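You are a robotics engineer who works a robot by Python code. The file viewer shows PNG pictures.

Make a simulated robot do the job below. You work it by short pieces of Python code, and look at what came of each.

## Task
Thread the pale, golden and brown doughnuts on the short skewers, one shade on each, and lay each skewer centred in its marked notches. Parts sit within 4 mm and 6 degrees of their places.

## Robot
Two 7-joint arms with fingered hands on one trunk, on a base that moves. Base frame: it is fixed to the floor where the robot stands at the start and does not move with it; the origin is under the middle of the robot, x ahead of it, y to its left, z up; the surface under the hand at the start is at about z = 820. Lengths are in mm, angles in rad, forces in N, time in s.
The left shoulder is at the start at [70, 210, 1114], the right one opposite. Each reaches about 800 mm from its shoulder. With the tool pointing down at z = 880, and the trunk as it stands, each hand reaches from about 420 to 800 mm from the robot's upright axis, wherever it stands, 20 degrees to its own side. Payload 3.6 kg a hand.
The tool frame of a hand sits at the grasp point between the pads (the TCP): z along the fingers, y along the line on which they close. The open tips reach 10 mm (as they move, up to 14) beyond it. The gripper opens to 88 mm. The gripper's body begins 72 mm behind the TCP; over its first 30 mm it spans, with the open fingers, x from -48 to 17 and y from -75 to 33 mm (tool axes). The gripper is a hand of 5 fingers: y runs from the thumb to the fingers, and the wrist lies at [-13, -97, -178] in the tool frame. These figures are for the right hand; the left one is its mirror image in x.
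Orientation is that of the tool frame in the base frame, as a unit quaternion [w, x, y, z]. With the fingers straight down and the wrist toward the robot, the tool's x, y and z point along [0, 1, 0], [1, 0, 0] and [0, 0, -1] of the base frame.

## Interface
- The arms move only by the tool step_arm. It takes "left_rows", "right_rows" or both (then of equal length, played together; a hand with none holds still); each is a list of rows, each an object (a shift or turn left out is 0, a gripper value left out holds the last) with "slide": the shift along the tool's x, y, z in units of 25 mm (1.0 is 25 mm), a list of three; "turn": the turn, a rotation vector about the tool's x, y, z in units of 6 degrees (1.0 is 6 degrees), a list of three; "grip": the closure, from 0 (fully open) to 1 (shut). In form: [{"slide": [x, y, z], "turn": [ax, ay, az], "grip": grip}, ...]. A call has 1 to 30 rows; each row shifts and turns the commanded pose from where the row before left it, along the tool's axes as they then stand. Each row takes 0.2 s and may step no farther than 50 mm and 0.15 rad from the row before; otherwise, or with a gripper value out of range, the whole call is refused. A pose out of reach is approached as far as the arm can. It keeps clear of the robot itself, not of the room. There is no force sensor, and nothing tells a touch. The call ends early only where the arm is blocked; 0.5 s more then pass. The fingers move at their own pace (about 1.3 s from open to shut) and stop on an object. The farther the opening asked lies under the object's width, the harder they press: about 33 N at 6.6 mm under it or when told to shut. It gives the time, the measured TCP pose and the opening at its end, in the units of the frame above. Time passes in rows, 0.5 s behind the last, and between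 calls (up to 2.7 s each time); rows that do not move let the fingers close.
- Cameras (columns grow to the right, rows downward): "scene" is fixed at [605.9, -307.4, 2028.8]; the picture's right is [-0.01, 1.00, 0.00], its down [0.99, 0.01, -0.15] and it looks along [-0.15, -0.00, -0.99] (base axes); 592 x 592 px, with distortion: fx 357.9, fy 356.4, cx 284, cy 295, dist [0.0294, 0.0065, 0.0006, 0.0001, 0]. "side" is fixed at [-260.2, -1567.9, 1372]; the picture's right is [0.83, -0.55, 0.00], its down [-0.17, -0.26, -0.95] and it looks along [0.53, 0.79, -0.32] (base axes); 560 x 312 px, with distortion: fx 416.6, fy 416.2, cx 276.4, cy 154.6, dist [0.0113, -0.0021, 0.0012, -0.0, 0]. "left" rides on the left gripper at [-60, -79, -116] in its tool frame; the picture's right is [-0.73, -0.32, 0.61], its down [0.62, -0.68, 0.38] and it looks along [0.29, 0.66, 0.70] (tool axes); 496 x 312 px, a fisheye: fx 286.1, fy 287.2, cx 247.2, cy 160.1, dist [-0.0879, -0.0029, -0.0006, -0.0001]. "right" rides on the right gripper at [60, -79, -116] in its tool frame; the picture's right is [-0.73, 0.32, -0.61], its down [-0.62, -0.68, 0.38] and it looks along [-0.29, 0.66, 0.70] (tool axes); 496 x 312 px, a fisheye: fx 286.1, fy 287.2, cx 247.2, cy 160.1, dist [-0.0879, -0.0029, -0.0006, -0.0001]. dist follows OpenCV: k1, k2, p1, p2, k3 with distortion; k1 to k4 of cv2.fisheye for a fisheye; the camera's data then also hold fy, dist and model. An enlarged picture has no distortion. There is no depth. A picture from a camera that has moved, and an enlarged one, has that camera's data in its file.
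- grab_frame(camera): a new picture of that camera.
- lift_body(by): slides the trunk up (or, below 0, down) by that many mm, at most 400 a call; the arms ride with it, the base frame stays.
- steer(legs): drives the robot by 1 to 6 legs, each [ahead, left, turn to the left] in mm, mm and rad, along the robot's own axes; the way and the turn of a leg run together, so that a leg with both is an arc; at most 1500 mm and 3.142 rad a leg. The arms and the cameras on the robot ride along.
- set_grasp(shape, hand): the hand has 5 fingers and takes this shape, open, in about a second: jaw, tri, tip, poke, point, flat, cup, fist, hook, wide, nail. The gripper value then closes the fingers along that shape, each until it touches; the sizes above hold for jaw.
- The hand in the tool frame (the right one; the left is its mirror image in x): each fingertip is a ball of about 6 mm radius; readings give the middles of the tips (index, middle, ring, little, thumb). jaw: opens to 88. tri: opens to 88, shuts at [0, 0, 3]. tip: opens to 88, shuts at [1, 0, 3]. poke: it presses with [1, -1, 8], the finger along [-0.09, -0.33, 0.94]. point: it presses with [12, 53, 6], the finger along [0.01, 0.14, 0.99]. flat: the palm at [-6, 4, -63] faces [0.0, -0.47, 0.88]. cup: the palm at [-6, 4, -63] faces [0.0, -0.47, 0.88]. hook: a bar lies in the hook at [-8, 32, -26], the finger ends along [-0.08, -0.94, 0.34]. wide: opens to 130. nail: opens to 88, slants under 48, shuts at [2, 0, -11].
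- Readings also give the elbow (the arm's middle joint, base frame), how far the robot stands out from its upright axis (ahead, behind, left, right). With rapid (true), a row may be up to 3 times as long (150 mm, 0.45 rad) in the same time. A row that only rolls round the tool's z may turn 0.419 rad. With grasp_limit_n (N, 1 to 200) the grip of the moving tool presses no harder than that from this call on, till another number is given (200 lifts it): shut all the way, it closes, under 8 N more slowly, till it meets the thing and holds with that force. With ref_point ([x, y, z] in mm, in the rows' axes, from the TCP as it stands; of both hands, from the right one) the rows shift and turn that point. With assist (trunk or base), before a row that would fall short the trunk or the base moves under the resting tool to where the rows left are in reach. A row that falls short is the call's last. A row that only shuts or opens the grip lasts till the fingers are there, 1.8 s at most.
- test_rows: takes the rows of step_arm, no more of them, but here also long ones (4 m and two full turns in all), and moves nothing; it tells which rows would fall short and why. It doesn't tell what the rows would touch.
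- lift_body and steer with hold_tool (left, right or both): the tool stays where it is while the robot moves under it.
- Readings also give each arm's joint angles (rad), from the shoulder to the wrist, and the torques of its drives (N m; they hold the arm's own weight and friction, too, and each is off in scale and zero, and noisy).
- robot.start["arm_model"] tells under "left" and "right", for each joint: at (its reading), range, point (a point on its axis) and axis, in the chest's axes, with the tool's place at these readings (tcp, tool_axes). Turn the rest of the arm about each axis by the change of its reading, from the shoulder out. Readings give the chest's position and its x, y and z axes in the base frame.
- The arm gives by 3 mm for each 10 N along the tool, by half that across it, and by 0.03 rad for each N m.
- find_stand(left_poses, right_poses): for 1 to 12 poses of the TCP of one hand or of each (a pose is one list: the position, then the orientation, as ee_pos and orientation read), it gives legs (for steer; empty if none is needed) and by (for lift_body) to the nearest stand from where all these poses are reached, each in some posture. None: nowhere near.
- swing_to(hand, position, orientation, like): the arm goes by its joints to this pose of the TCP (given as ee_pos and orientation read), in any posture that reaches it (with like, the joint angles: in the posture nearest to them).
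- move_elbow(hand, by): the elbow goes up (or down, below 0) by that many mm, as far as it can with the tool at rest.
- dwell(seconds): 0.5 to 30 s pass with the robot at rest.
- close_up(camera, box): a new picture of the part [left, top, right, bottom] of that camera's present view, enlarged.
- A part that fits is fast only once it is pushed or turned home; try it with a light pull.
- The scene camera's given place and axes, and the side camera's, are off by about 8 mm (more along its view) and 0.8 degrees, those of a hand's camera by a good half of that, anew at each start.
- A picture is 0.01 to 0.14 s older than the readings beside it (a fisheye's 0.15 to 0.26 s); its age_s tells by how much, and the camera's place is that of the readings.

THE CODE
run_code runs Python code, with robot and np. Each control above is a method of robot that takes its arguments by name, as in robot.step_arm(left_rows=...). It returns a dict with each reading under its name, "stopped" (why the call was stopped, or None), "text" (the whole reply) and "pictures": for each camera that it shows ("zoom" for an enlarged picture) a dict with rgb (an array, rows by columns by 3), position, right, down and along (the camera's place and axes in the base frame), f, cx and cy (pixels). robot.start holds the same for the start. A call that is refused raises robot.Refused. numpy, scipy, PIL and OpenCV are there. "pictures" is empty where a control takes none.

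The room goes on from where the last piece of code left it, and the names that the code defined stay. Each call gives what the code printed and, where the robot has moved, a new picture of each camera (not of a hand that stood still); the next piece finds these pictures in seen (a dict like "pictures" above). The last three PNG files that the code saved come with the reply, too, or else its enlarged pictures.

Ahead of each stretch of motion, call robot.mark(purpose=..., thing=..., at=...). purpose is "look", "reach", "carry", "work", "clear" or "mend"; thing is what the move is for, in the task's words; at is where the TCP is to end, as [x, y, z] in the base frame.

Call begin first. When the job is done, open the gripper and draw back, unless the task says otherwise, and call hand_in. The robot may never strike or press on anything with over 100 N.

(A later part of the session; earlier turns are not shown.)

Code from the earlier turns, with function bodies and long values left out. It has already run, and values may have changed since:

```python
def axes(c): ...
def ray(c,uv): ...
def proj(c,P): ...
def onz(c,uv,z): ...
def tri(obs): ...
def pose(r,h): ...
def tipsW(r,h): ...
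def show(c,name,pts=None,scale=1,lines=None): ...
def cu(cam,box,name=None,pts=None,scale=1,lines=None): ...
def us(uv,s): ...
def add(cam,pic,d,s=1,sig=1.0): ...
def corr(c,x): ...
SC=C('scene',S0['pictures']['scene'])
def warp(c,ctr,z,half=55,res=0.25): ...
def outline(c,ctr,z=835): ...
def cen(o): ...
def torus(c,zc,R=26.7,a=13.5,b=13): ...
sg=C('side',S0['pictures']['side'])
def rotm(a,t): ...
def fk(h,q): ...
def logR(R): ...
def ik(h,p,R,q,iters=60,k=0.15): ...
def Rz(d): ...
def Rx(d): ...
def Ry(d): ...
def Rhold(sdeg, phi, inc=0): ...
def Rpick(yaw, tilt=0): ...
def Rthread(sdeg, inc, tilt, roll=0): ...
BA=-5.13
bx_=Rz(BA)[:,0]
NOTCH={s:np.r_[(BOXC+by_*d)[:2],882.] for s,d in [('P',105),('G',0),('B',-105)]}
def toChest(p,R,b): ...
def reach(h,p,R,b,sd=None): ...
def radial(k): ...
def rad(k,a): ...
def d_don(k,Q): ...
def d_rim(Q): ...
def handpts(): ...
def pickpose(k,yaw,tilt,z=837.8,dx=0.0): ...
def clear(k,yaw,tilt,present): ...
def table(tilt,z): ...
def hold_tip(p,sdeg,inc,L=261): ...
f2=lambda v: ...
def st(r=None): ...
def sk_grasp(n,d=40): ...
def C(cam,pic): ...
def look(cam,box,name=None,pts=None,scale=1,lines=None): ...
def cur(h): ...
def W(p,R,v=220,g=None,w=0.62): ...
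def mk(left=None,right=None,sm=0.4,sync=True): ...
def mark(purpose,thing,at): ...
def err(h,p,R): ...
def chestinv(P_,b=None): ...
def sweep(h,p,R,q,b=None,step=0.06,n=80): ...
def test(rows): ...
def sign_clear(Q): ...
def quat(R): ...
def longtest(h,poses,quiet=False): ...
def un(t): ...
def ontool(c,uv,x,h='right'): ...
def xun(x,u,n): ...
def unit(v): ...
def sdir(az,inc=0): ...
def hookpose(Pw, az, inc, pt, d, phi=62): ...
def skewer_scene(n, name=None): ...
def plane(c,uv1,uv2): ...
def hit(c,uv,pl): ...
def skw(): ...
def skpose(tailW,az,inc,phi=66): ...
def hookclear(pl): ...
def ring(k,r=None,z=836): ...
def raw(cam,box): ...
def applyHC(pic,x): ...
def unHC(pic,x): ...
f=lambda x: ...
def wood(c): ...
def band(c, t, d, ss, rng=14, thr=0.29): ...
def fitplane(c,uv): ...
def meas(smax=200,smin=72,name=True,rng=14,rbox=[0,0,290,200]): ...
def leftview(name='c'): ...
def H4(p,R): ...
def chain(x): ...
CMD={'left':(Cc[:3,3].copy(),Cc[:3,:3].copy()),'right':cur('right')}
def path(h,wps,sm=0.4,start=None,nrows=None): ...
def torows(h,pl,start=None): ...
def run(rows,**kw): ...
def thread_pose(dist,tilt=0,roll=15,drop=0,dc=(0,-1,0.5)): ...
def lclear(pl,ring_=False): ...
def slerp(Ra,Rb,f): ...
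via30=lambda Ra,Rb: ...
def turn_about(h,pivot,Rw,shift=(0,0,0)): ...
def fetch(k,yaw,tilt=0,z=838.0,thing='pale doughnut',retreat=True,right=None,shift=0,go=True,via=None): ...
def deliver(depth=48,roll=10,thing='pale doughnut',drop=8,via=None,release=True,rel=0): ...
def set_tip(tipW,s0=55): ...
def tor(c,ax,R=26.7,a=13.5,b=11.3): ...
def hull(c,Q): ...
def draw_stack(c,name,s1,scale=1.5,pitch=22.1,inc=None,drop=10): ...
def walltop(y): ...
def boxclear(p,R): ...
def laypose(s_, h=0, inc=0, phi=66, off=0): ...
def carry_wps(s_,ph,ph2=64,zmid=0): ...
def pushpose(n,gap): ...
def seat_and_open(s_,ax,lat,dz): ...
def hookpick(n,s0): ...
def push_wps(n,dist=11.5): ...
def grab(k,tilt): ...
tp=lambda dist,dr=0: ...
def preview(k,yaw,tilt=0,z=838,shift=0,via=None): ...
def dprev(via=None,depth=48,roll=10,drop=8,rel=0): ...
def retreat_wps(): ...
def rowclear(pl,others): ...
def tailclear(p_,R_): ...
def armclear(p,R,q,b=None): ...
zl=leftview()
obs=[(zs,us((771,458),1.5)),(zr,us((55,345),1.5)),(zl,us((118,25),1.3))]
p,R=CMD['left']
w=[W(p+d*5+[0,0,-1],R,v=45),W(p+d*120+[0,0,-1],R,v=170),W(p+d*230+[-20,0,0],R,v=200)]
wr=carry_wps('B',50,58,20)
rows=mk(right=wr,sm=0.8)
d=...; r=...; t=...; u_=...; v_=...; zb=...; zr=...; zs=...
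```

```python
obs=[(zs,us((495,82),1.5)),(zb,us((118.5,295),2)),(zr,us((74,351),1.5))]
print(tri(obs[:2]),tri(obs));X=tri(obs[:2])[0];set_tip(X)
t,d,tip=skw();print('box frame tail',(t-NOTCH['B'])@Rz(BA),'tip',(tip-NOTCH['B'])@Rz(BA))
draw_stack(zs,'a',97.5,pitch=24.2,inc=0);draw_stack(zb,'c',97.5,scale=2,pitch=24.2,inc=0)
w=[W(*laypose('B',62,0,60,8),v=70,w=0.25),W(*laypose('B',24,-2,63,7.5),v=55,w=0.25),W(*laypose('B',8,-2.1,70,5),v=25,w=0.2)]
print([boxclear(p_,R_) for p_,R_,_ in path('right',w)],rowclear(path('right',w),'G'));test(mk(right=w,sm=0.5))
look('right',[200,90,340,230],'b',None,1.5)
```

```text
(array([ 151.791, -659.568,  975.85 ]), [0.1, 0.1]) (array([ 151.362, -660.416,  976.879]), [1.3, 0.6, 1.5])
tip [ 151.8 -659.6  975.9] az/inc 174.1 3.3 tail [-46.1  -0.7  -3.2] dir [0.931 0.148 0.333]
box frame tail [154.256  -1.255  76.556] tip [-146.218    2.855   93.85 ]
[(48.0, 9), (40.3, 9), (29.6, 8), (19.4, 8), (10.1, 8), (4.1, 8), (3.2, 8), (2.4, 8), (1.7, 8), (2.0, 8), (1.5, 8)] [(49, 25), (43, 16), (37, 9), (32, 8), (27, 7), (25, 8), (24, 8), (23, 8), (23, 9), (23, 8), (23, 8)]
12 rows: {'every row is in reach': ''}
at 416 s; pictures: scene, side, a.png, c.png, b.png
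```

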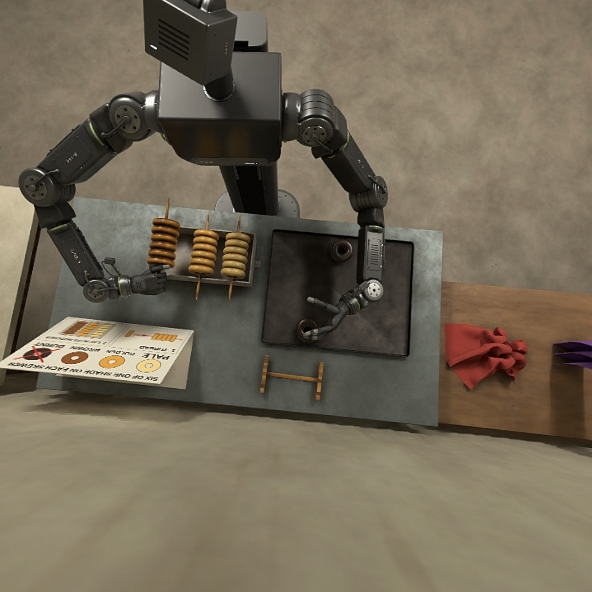

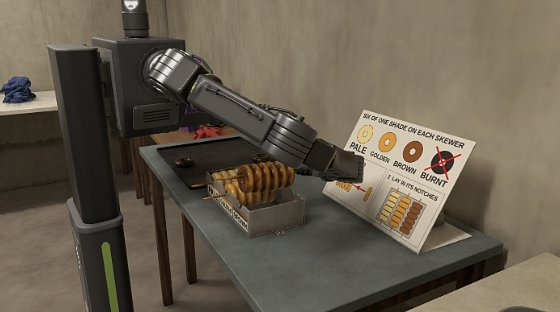

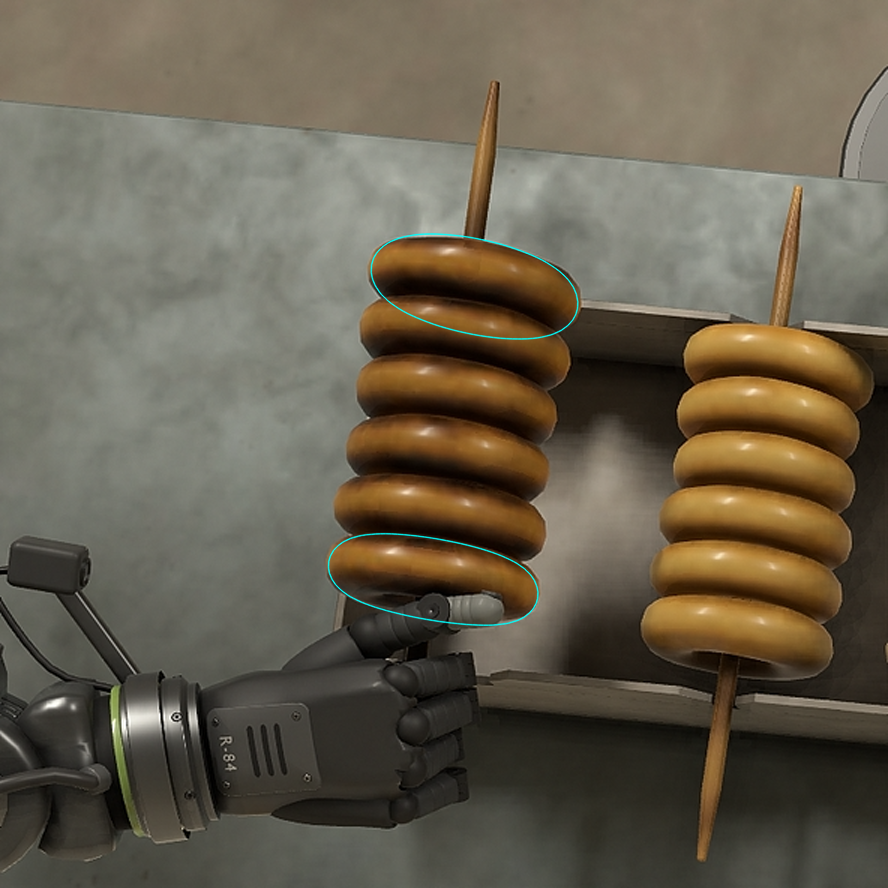

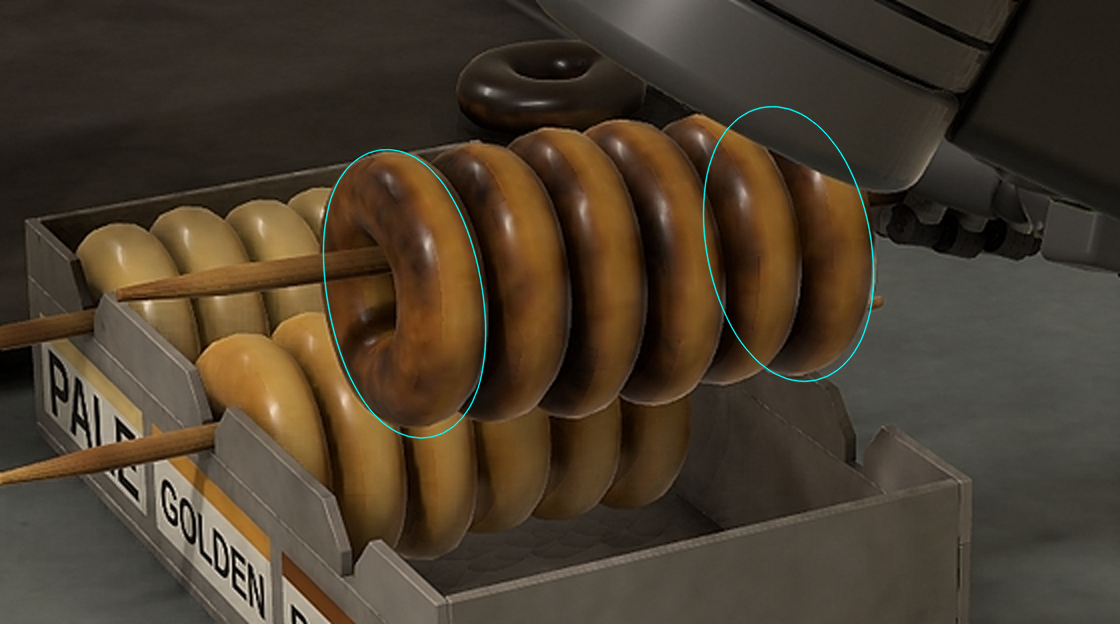

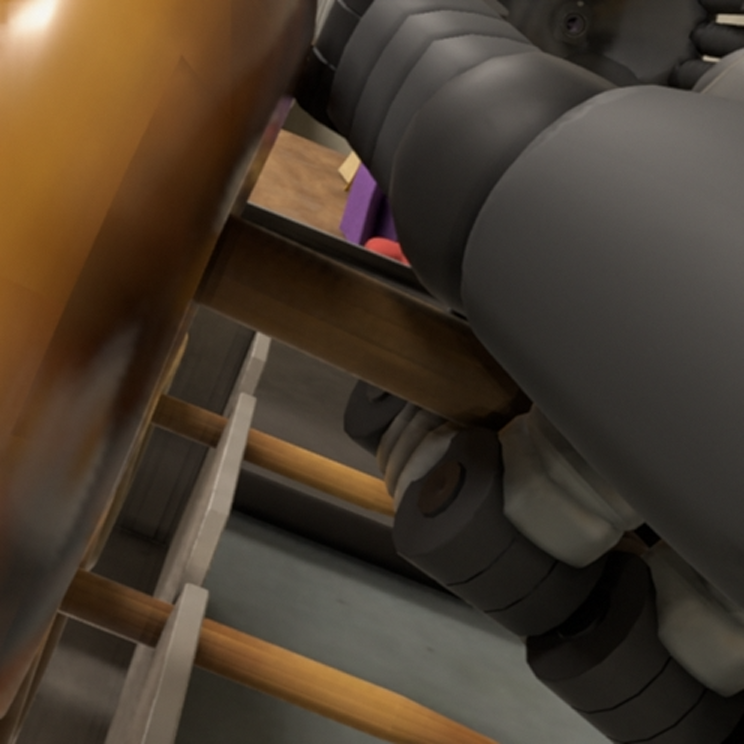

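```python
rows=mk(right=w,sm=0.5)
r=run(rows,grasp_limit_n=200);err('right',w[-1]['p'],w[-1]['R']);print(np.array([un(t_) for t_ in r['right_fingertips']]).round(1).tolist(),r['right_elbow'])
t,d,tip=skw();PTS=np.array([t+d*s_ for s_ in(0,70,231,301)])
u_,v_=proj(SC,t+150*d);zs=look('scene',[u_-55,v_-55,u_+55,v_+55],'a',PTS,1.5)
zr=look('right',[200,90,340,230],'b',None,1.5)
u_,v_=proj(sg,t+170*d);zb=look('side',[u_-45,v_-25,u_+45,v_+25],'c',PTS,2)
print((proj(zs,tip)+.5)*1.5,(proj(zb,tip)+.5)*2)
```

```text
t 420.7 stopped None
  left [525.8, -235.1, 1038.0] [0.539, 0.497, 0.416, -0.537] open 82.2 q [0.222, 0.656, -0.188, 1.438, 2.473, -0.944, -0.108]
  right [387.5, -670.7, 846.9] [-0.159, 0.017, 0.969, 0.186] open 0.0 q [0.824, 1.016, -1.408, 1.391, -0.688, 1.15, 1.541]
  right error [-0.5 -0.1 -0.1] [-0.04  0.04  0.29]
[[6.6, 0.3, 9.0], [-7.6, -3.0, 8.5], [-22.4, -6.5, 4.0], [-36.7, -3.1, 6.5], [33.2, 47.1, 3.9]] [208.9, -900.1, 1120.9]
[495.528 101.172] [  6.479 458.925]
at 422 s; pictures: scene, right, side, a.png, b.png, c.png
```

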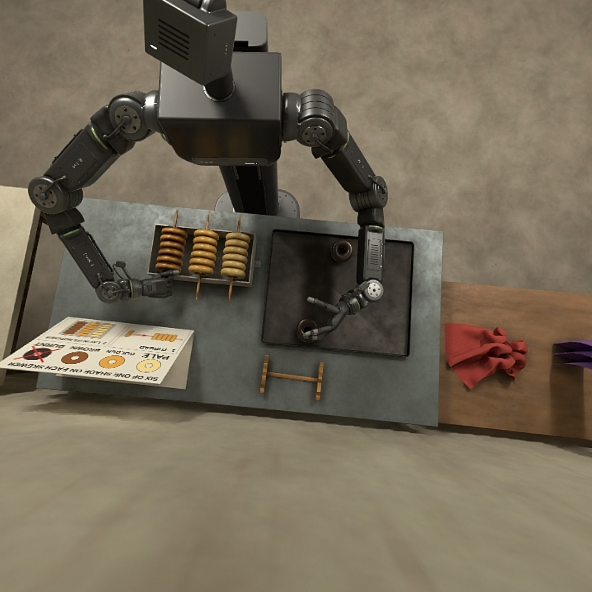

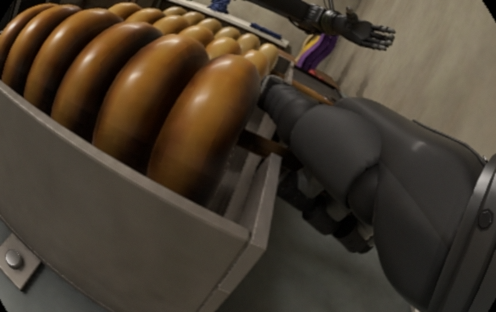

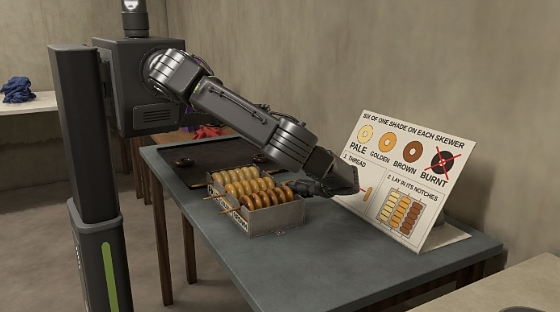

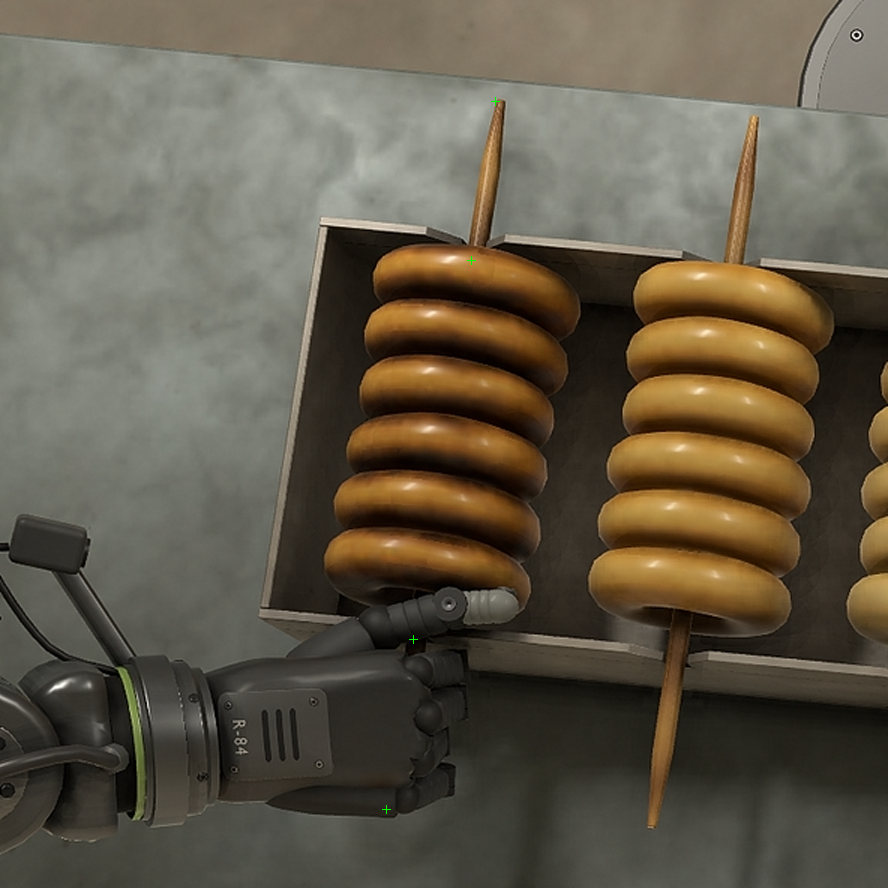

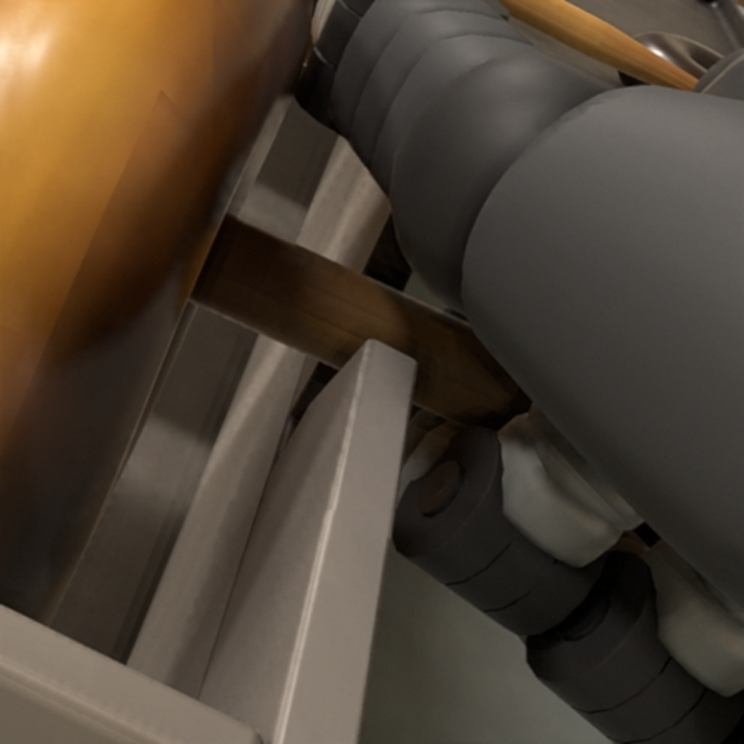

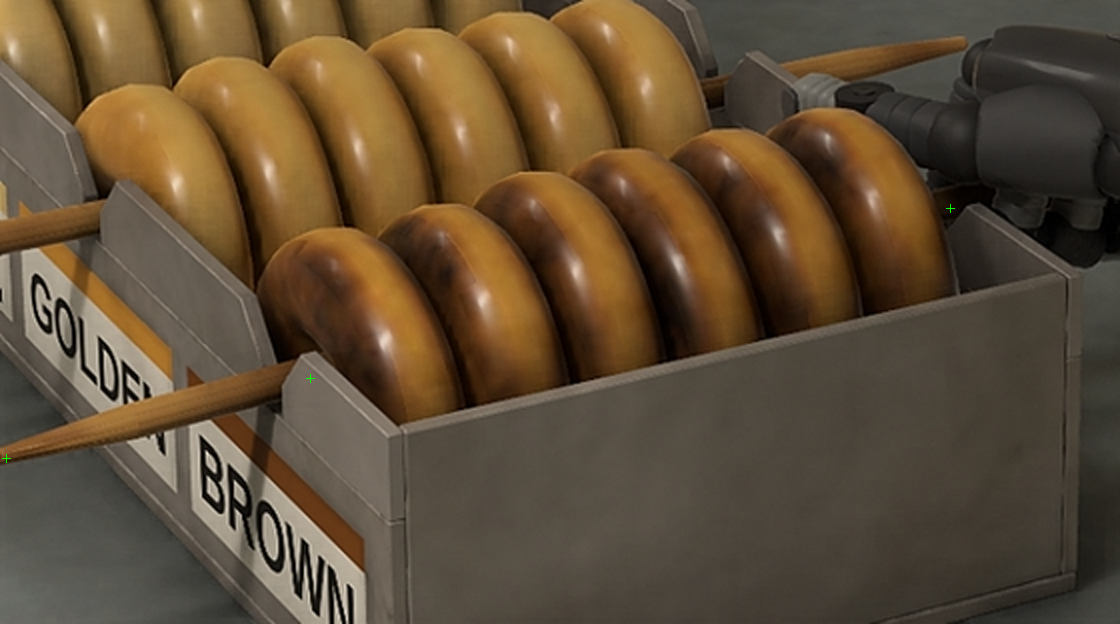

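```python
u_,v_=proj(sg,t+250*d);zb=look('side',[u_-30,v_-20,u_+35,v_+20],'c',PTS,2);print((proj(zb,tip)+.5)*2)
u_,v_=proj(SC,t+60*d);look('scene',[u_-22,v_-22,u_+22,v_+22],'a',None,1.5)
u_,v_=proj(sg,t+50*d);look('side',[u_-25,v_-16,u_+25,v_+16],'b',None,2)
```

```text
[247.162 386.397]
at 425 s; pictures: c.png, a.png, b.png
```

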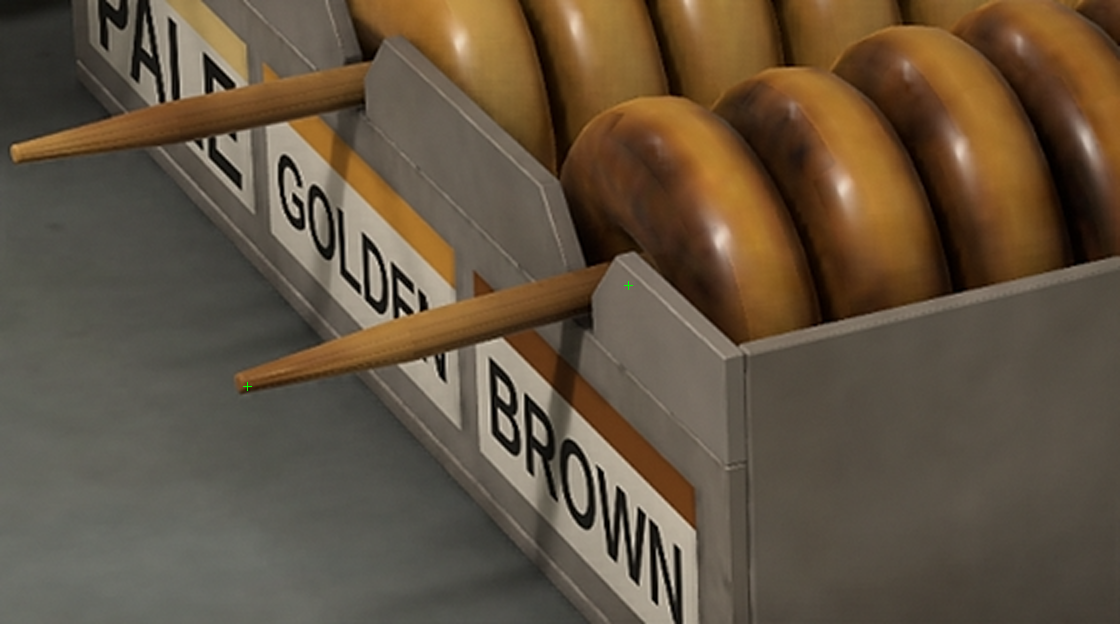

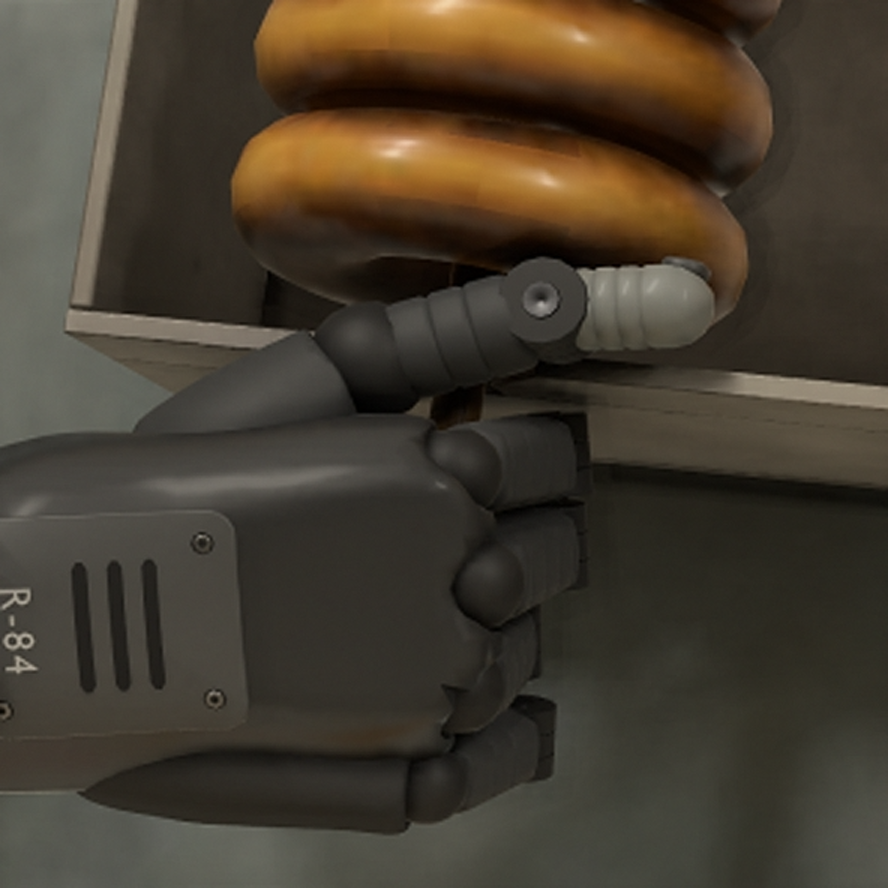

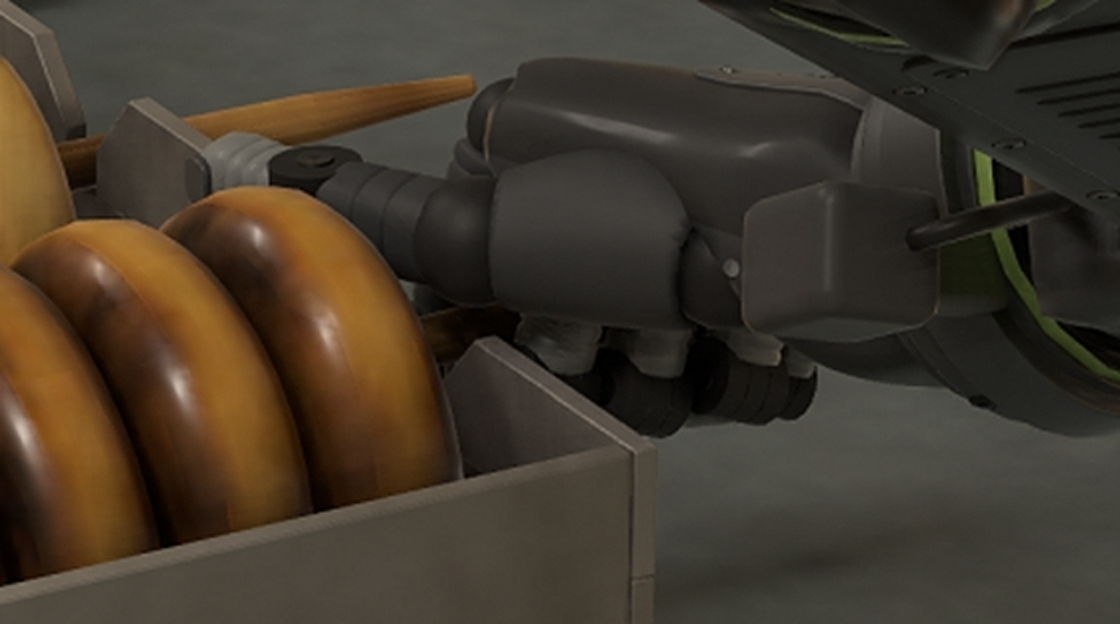

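```python
X,e=tri([(zs,us((500.5,100.5),1.5)),(zb,us((237,384),2))]);print(X,e);set_tip(X)
t,d,tip=skw();print('box frame tail',(t-NOTCH['B'])@Rz(BA),'tip',(tip-NOTCH['B'])@Rz(BA),'far wall',(t+68*d-NOTCH['B'])@Rz(BA),'near wall',(t+233*d-NOTCH['B'])@Rz(BA))
print('cmd-meas',CMD['right'][0]-cur('right')[0])
print('golden',[(onz(zs,us(q,1.5),882)-NOTCH['G'])@Rz(BA) for q in((754,116),(651,828))])
# box corners / wall lines in this picture
for q in((322,218),(260,617),(505,236),(685,252),(690,652),(880,668)): print(q,((onz(zs,us(q,1.5),897.6)-NOTCH['B'])@Rz(BA)).round(1))
```

```text
[ 151.432 -661.562  881.029] [0.2, 0.2]
tip [ 151.4 -661.6  881. ] az/inc 174.7 -2.2 tail [-45.3  -1.1  -3. ] dir [0.93  0.157 0.333]
box frame tail [154.385  -0.304  10.419] tip [-146.397    0.838   -0.971] far wall [86.434 -0.046  7.845] near wall [-78.446   0.58    1.602]
cmd-meas [0.308 0.093 0.081]
golden [array([-149.272,    1.895,    0.   ]), array([151.381,  -1.865,   0.   ])]
(322, 218) [-83.3 -59.   15.6]
(260, 617) [ 83.6 -59.4  15.6]
(505, 236) [-82.9  16.2  15.6]
(685, 252) [-83.2  90.1  15.6]
(690, 652) [ 81.3 113.4  15.6]
(880, 668) [ 80.5 189.6  15.6]
at 425 s; pictures: none, as the robot has not moved
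```

```python
rows,pe=seat_and_open('B',2.8,0.0,6.0)
if test(rows):
    mark('carry','brown skewer',pe)
    r=run(rows,grasp_limit_n=200);print(np.array([un(t_) for t_ in r['right_fingertips']]).round(1).tolist())
    PTS=np.array([NOTCH[c_]+bx_*s_ for s_ in(-150.5,150.5) for c_ in 'PGB'])
    u_,v_=proj(SC,NOTCH['B']);zs=look('scene',[u_-55,v_-55,u_+55,v_+55],'a',PTS,1.5);print((proj(zs,PTS[2])+.5)*1.5)
    look('right',[170,70,370,270],'b',PTS,1.5)
    u_,v_=proj(sg,NOTCH['B']-100*bx_);zb=look('side',[u_-30,v_-20,u_+35,v_+20],'c',PTS,2);print((proj(zb,PTS[2])+.5)*2)
```

```text
[(0.7, 8), (-0.3, 8), (-0.9, 8), (-1.2, 8), (-1.2, 8), (-1.2, 8), (-1.4, 8), (-1.6, 8), (-0.6, 4), (-0.8, 4), (-0.7, 4), (-0.5, 4), (-0.2, 4)] far wall after [83.995  0.062  1.874]
15 rows: {'every row is in reach': ''}
t 430.7 stopped None
  left [525.9, -234.9, 1037.9] [0.539, 0.497, 0.416, -0.537] open 82.2 q [0.222, 0.656, -0.188, 1.436, 2.473, -0.944, -0.108]
  right [390.3, -679.7, 839.8] [-0.179, 0.023, 0.965, 0.188] open 39.6 q [0.846, 0.983, -1.449, 1.297, -0.648, 1.206, 1.52]
[[7.1, 45.0, 31.7], [-7.9, 50.1, 34.0], [-23.9, 42.7, 34.2], [-39.6, 28.4, 26.7], [41.8, 45.0, 8.0]]
[491.991  98.039]
[248.627 371.656]
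at 432 s; pictures: scene, right, side, a.png, b.png, c.png
```

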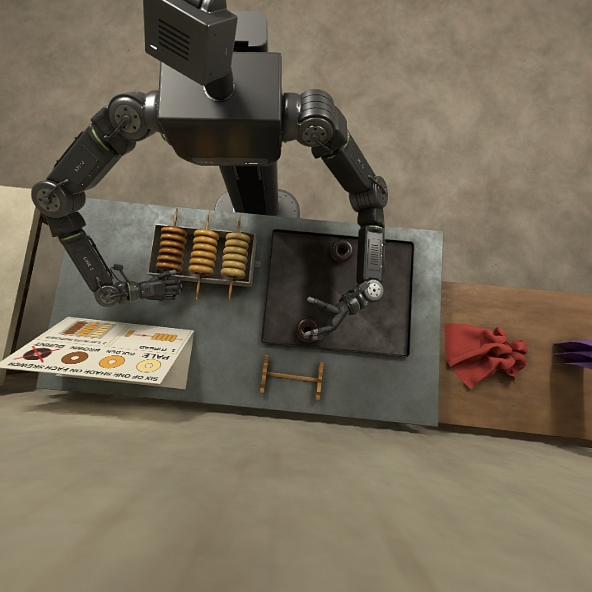

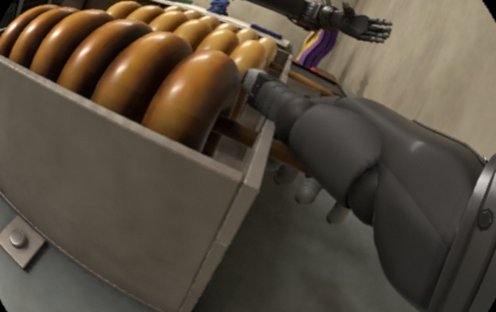

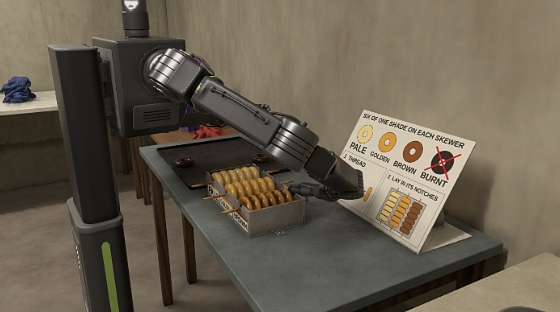

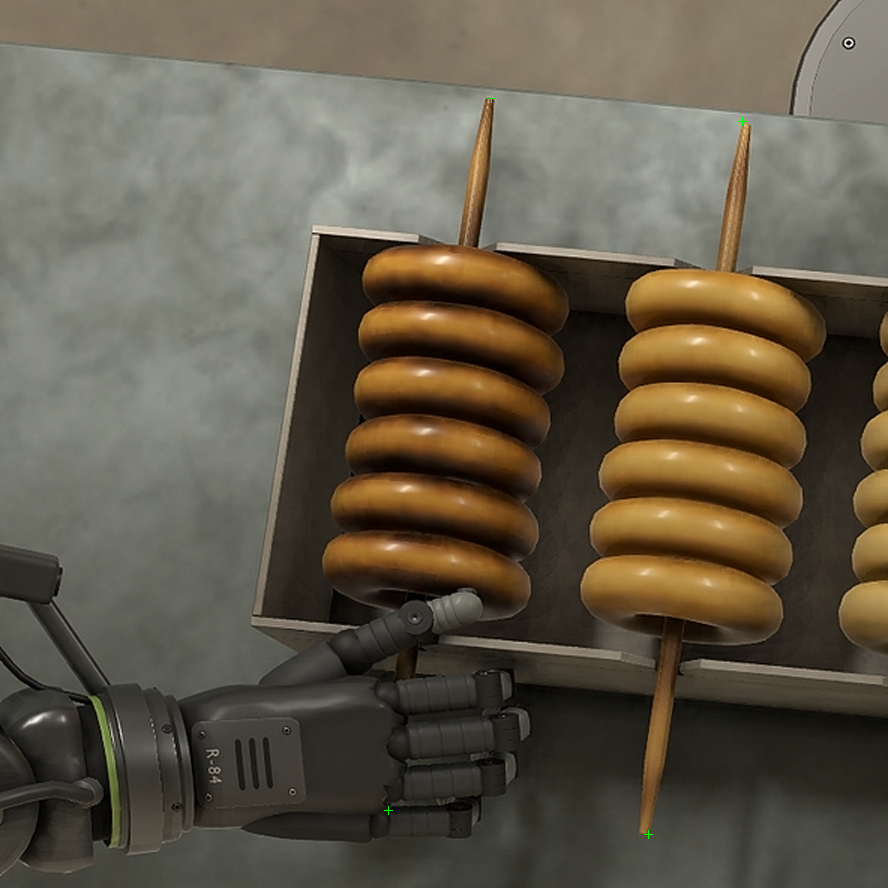

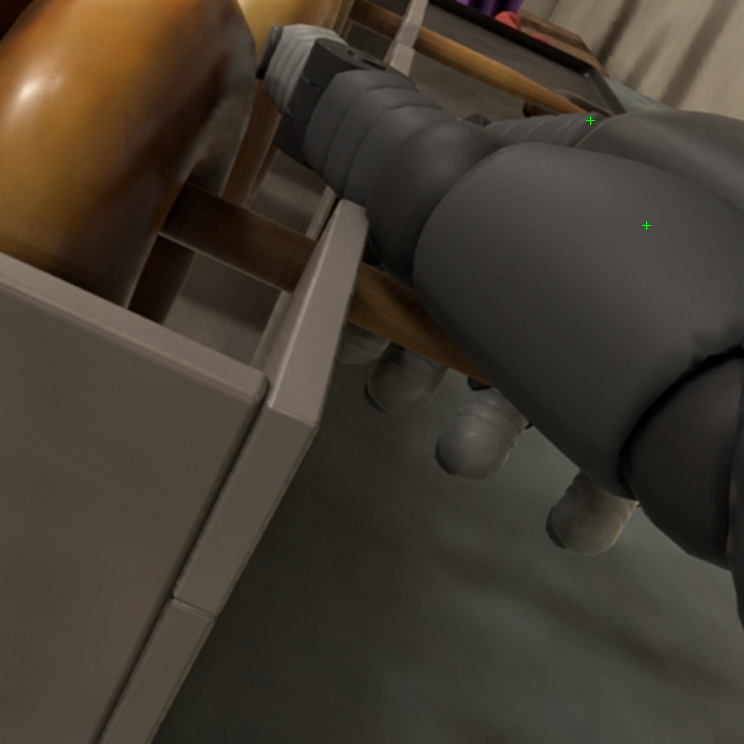

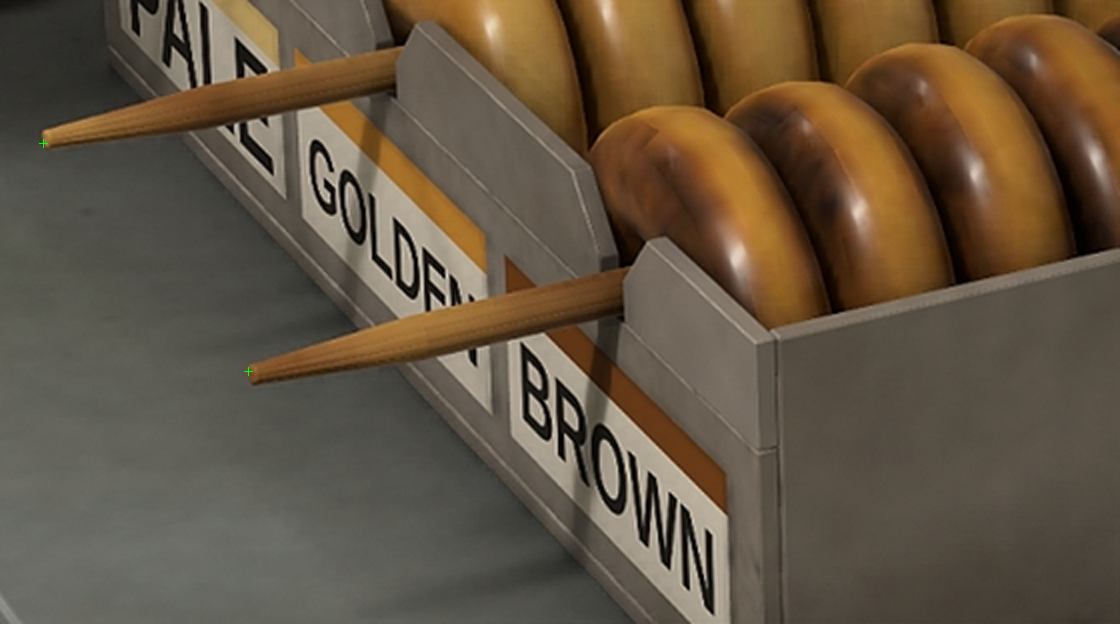

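```python
p,R=CMD['right']
wr=[W(p+[0,0,50]+5*bx_,R,v=100),W(p+[35,-50,160],R,v=180)]
pr=path('right',wr);print([boxclear(p_,R_) for p_,R_,_ in pr],hookclear(pr))
rows=mk(right=wr)
if test(rows):
    mark('clear','brown skewer',wr[-1]['p'])
    r=run(rows,grasp_limit_n=200)
    PTS=np.array([NOTCH[c_]+bx_*s_ for s_ in(-150.5,150.5) for c_ in 'PGB'])
    u_,v_=proj(SC,NOTCH['G']);zs=look('scene',[u_-62,v_-62,u_+62,v_+62],'a',None,2);print((proj(zs,PTS)+.5)*2)
    u_,v_=proj(sg,NOTCH['G']);zb=look('side',[u_-60,v_-33,u_+65,v_+45],'c',None,2)
    look('scene',[130,190,450,420],'b',None,1.5)
```

```text
[(4.9, 1), (7.7, 8), (17.4, 8), (41.6, 9), (72.1, 8), (104.6, 8), (128.8, 8), (137.6, 8)] ('sign', np.float64(103.0), 'zmin', np.float64(859.0))
8 rows: {'every row is in reach': ''}
t 436.0 stopped None
  left [525.7, -235.1, 1037.9] [0.539, 0.497, 0.416, -0.537] open 82.2 q [0.222, 0.654, -0.188, 1.435, 2.473, -0.946, -0.112]
  right [425.8, -732.1, 1001.4] [-0.177, 0.023, 0.965, 0.189] open 39.6 q [1.276, 1.168, -1.58, 1.408, -0.546, 1.412, 1.73]
[[ 939.18   209.122]
 [ 642.75   181.675]
 [ 346.819  154.275]
 [ 839.248 1054.113]
 [ 531.727 1024.894]
 [ 224.742  995.725]]
at 438 s; pictures: scene, right, side, a.png, c.png, b.png
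```

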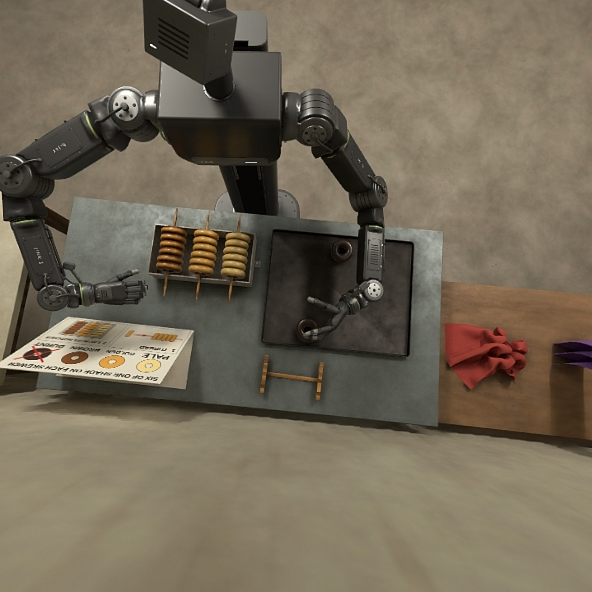

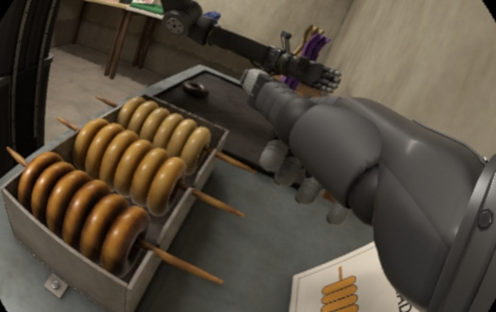

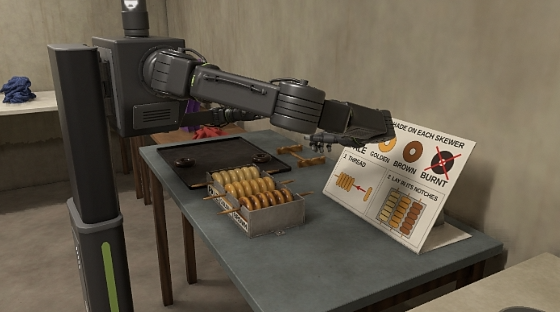

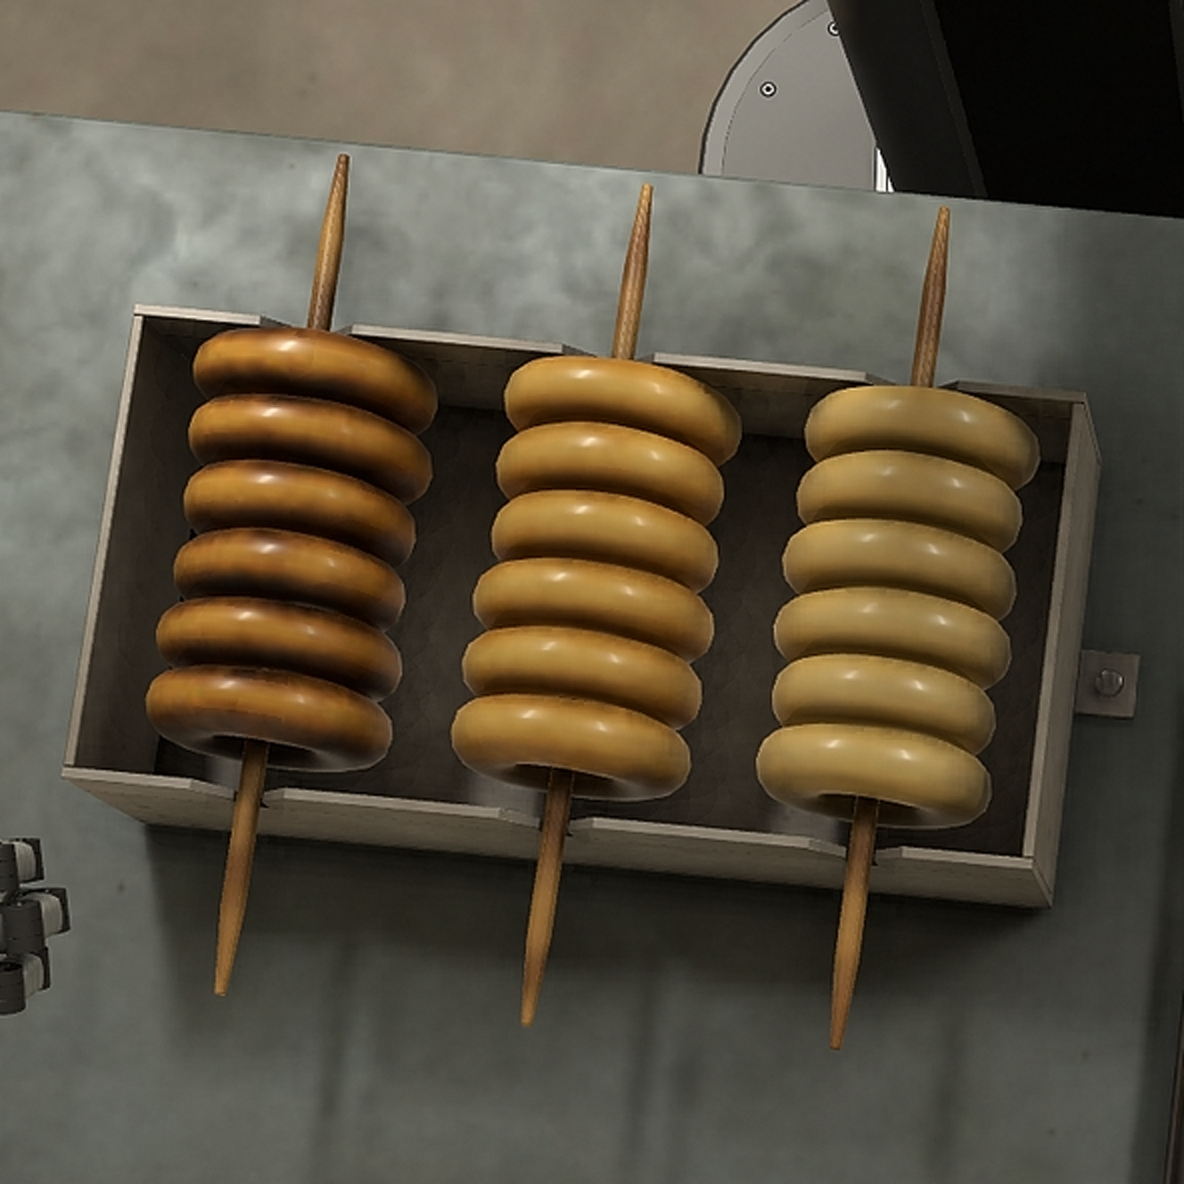

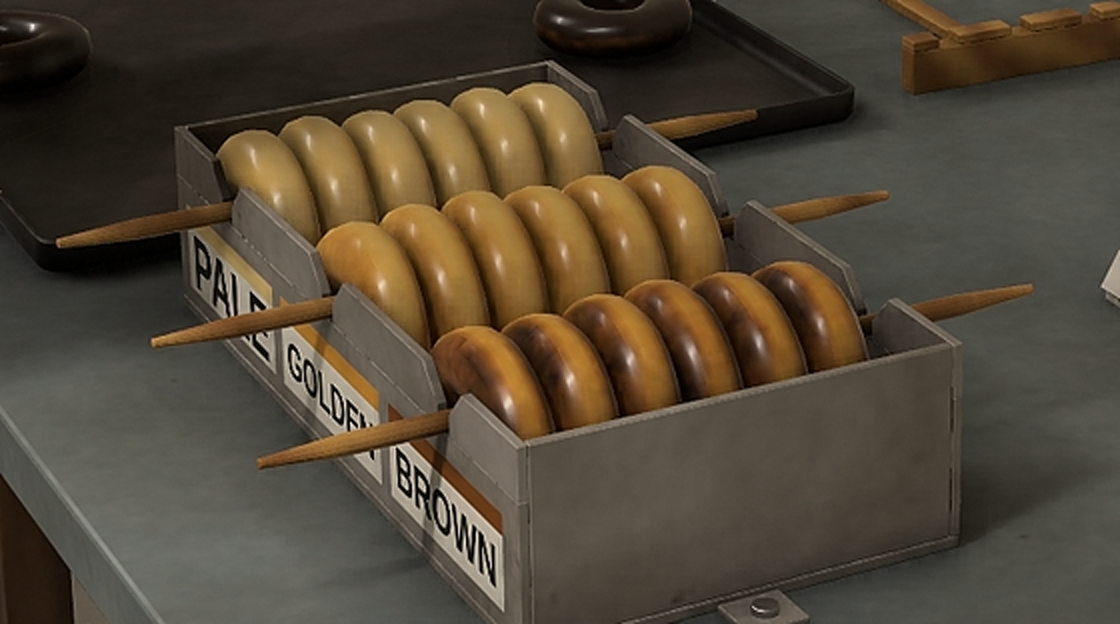

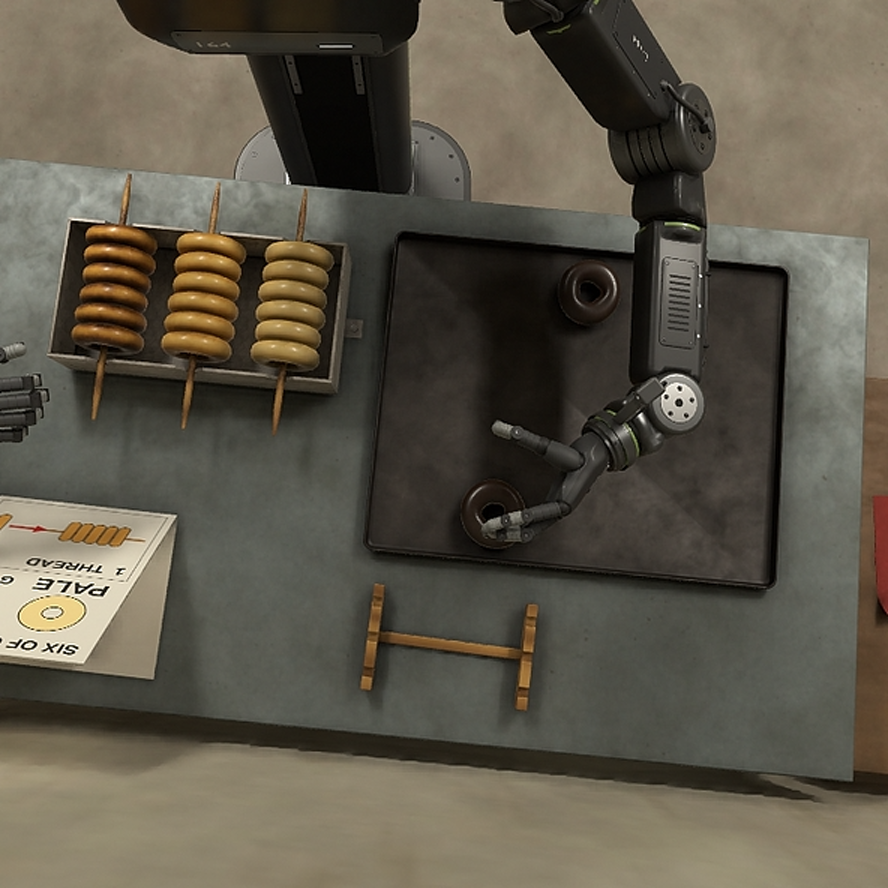

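```python
cs=np.array([onz(zs,us(q,2),897.6) for q in((135,304),(1085,394),(1033,868),(62,776))]);cen=cs.mean(0)
ey=unit((cs[1]+cs[2])-(cs[0]+cs[3]));ex=np.cross(ey,[0,0,1]);print('box centre',cen.round(1),'angle',np.degrees(np.arctan2(ex[1],ex[0])).round(2))
for n,(a1,a2,b1,b2) in dict(pale=((944,207),(57,243),(835,1049),(757,115)),golden=((647,184),(152,343),(526,1026),(888,194)),brown=((344,154),(259,464),(220,995),(1033,289))).items():
    A,ea=tri([(zs,us(a1,2)),(zb,us(a2,2))]);B,eb=tri([(zs,us(b1,2)),(zb,us(b2,2))]);m=(A+B)/2-cen;dd=unit(B-A)
    print(n,'along',round(m@ex,1),'across',round(m@ey,1),'z',A[2].round(1),B[2].round(1),'len',np.linalg.norm(B-A).round(1),'skew deg',np.degrees(np.arcsin(dd@ey)).round(1),ea,eb)
```

```text
box centre [ 306.5 -570.7  897.6] angle -5.19
pale along -1.1 across 104.8 z 882.0 881.4 len 300.7 skew deg -0.6 [0.1, 0.1] [0.3, 0.3]
golden along 0.8 across -0.1 z 881.9 882.2 len 300.9 skew deg -0.6 [0.0, 0.0] [0.1, 0.1]
brown along 0.3 across -106.5 z 881.7 881.6 len 300.7 skew deg -0.1 [0.2, 0.2] [0.0, 0.0]
at 438 s; pictures: none, as the robot has not moved
```

Request:
hand_in()

```text
Handed in.
```

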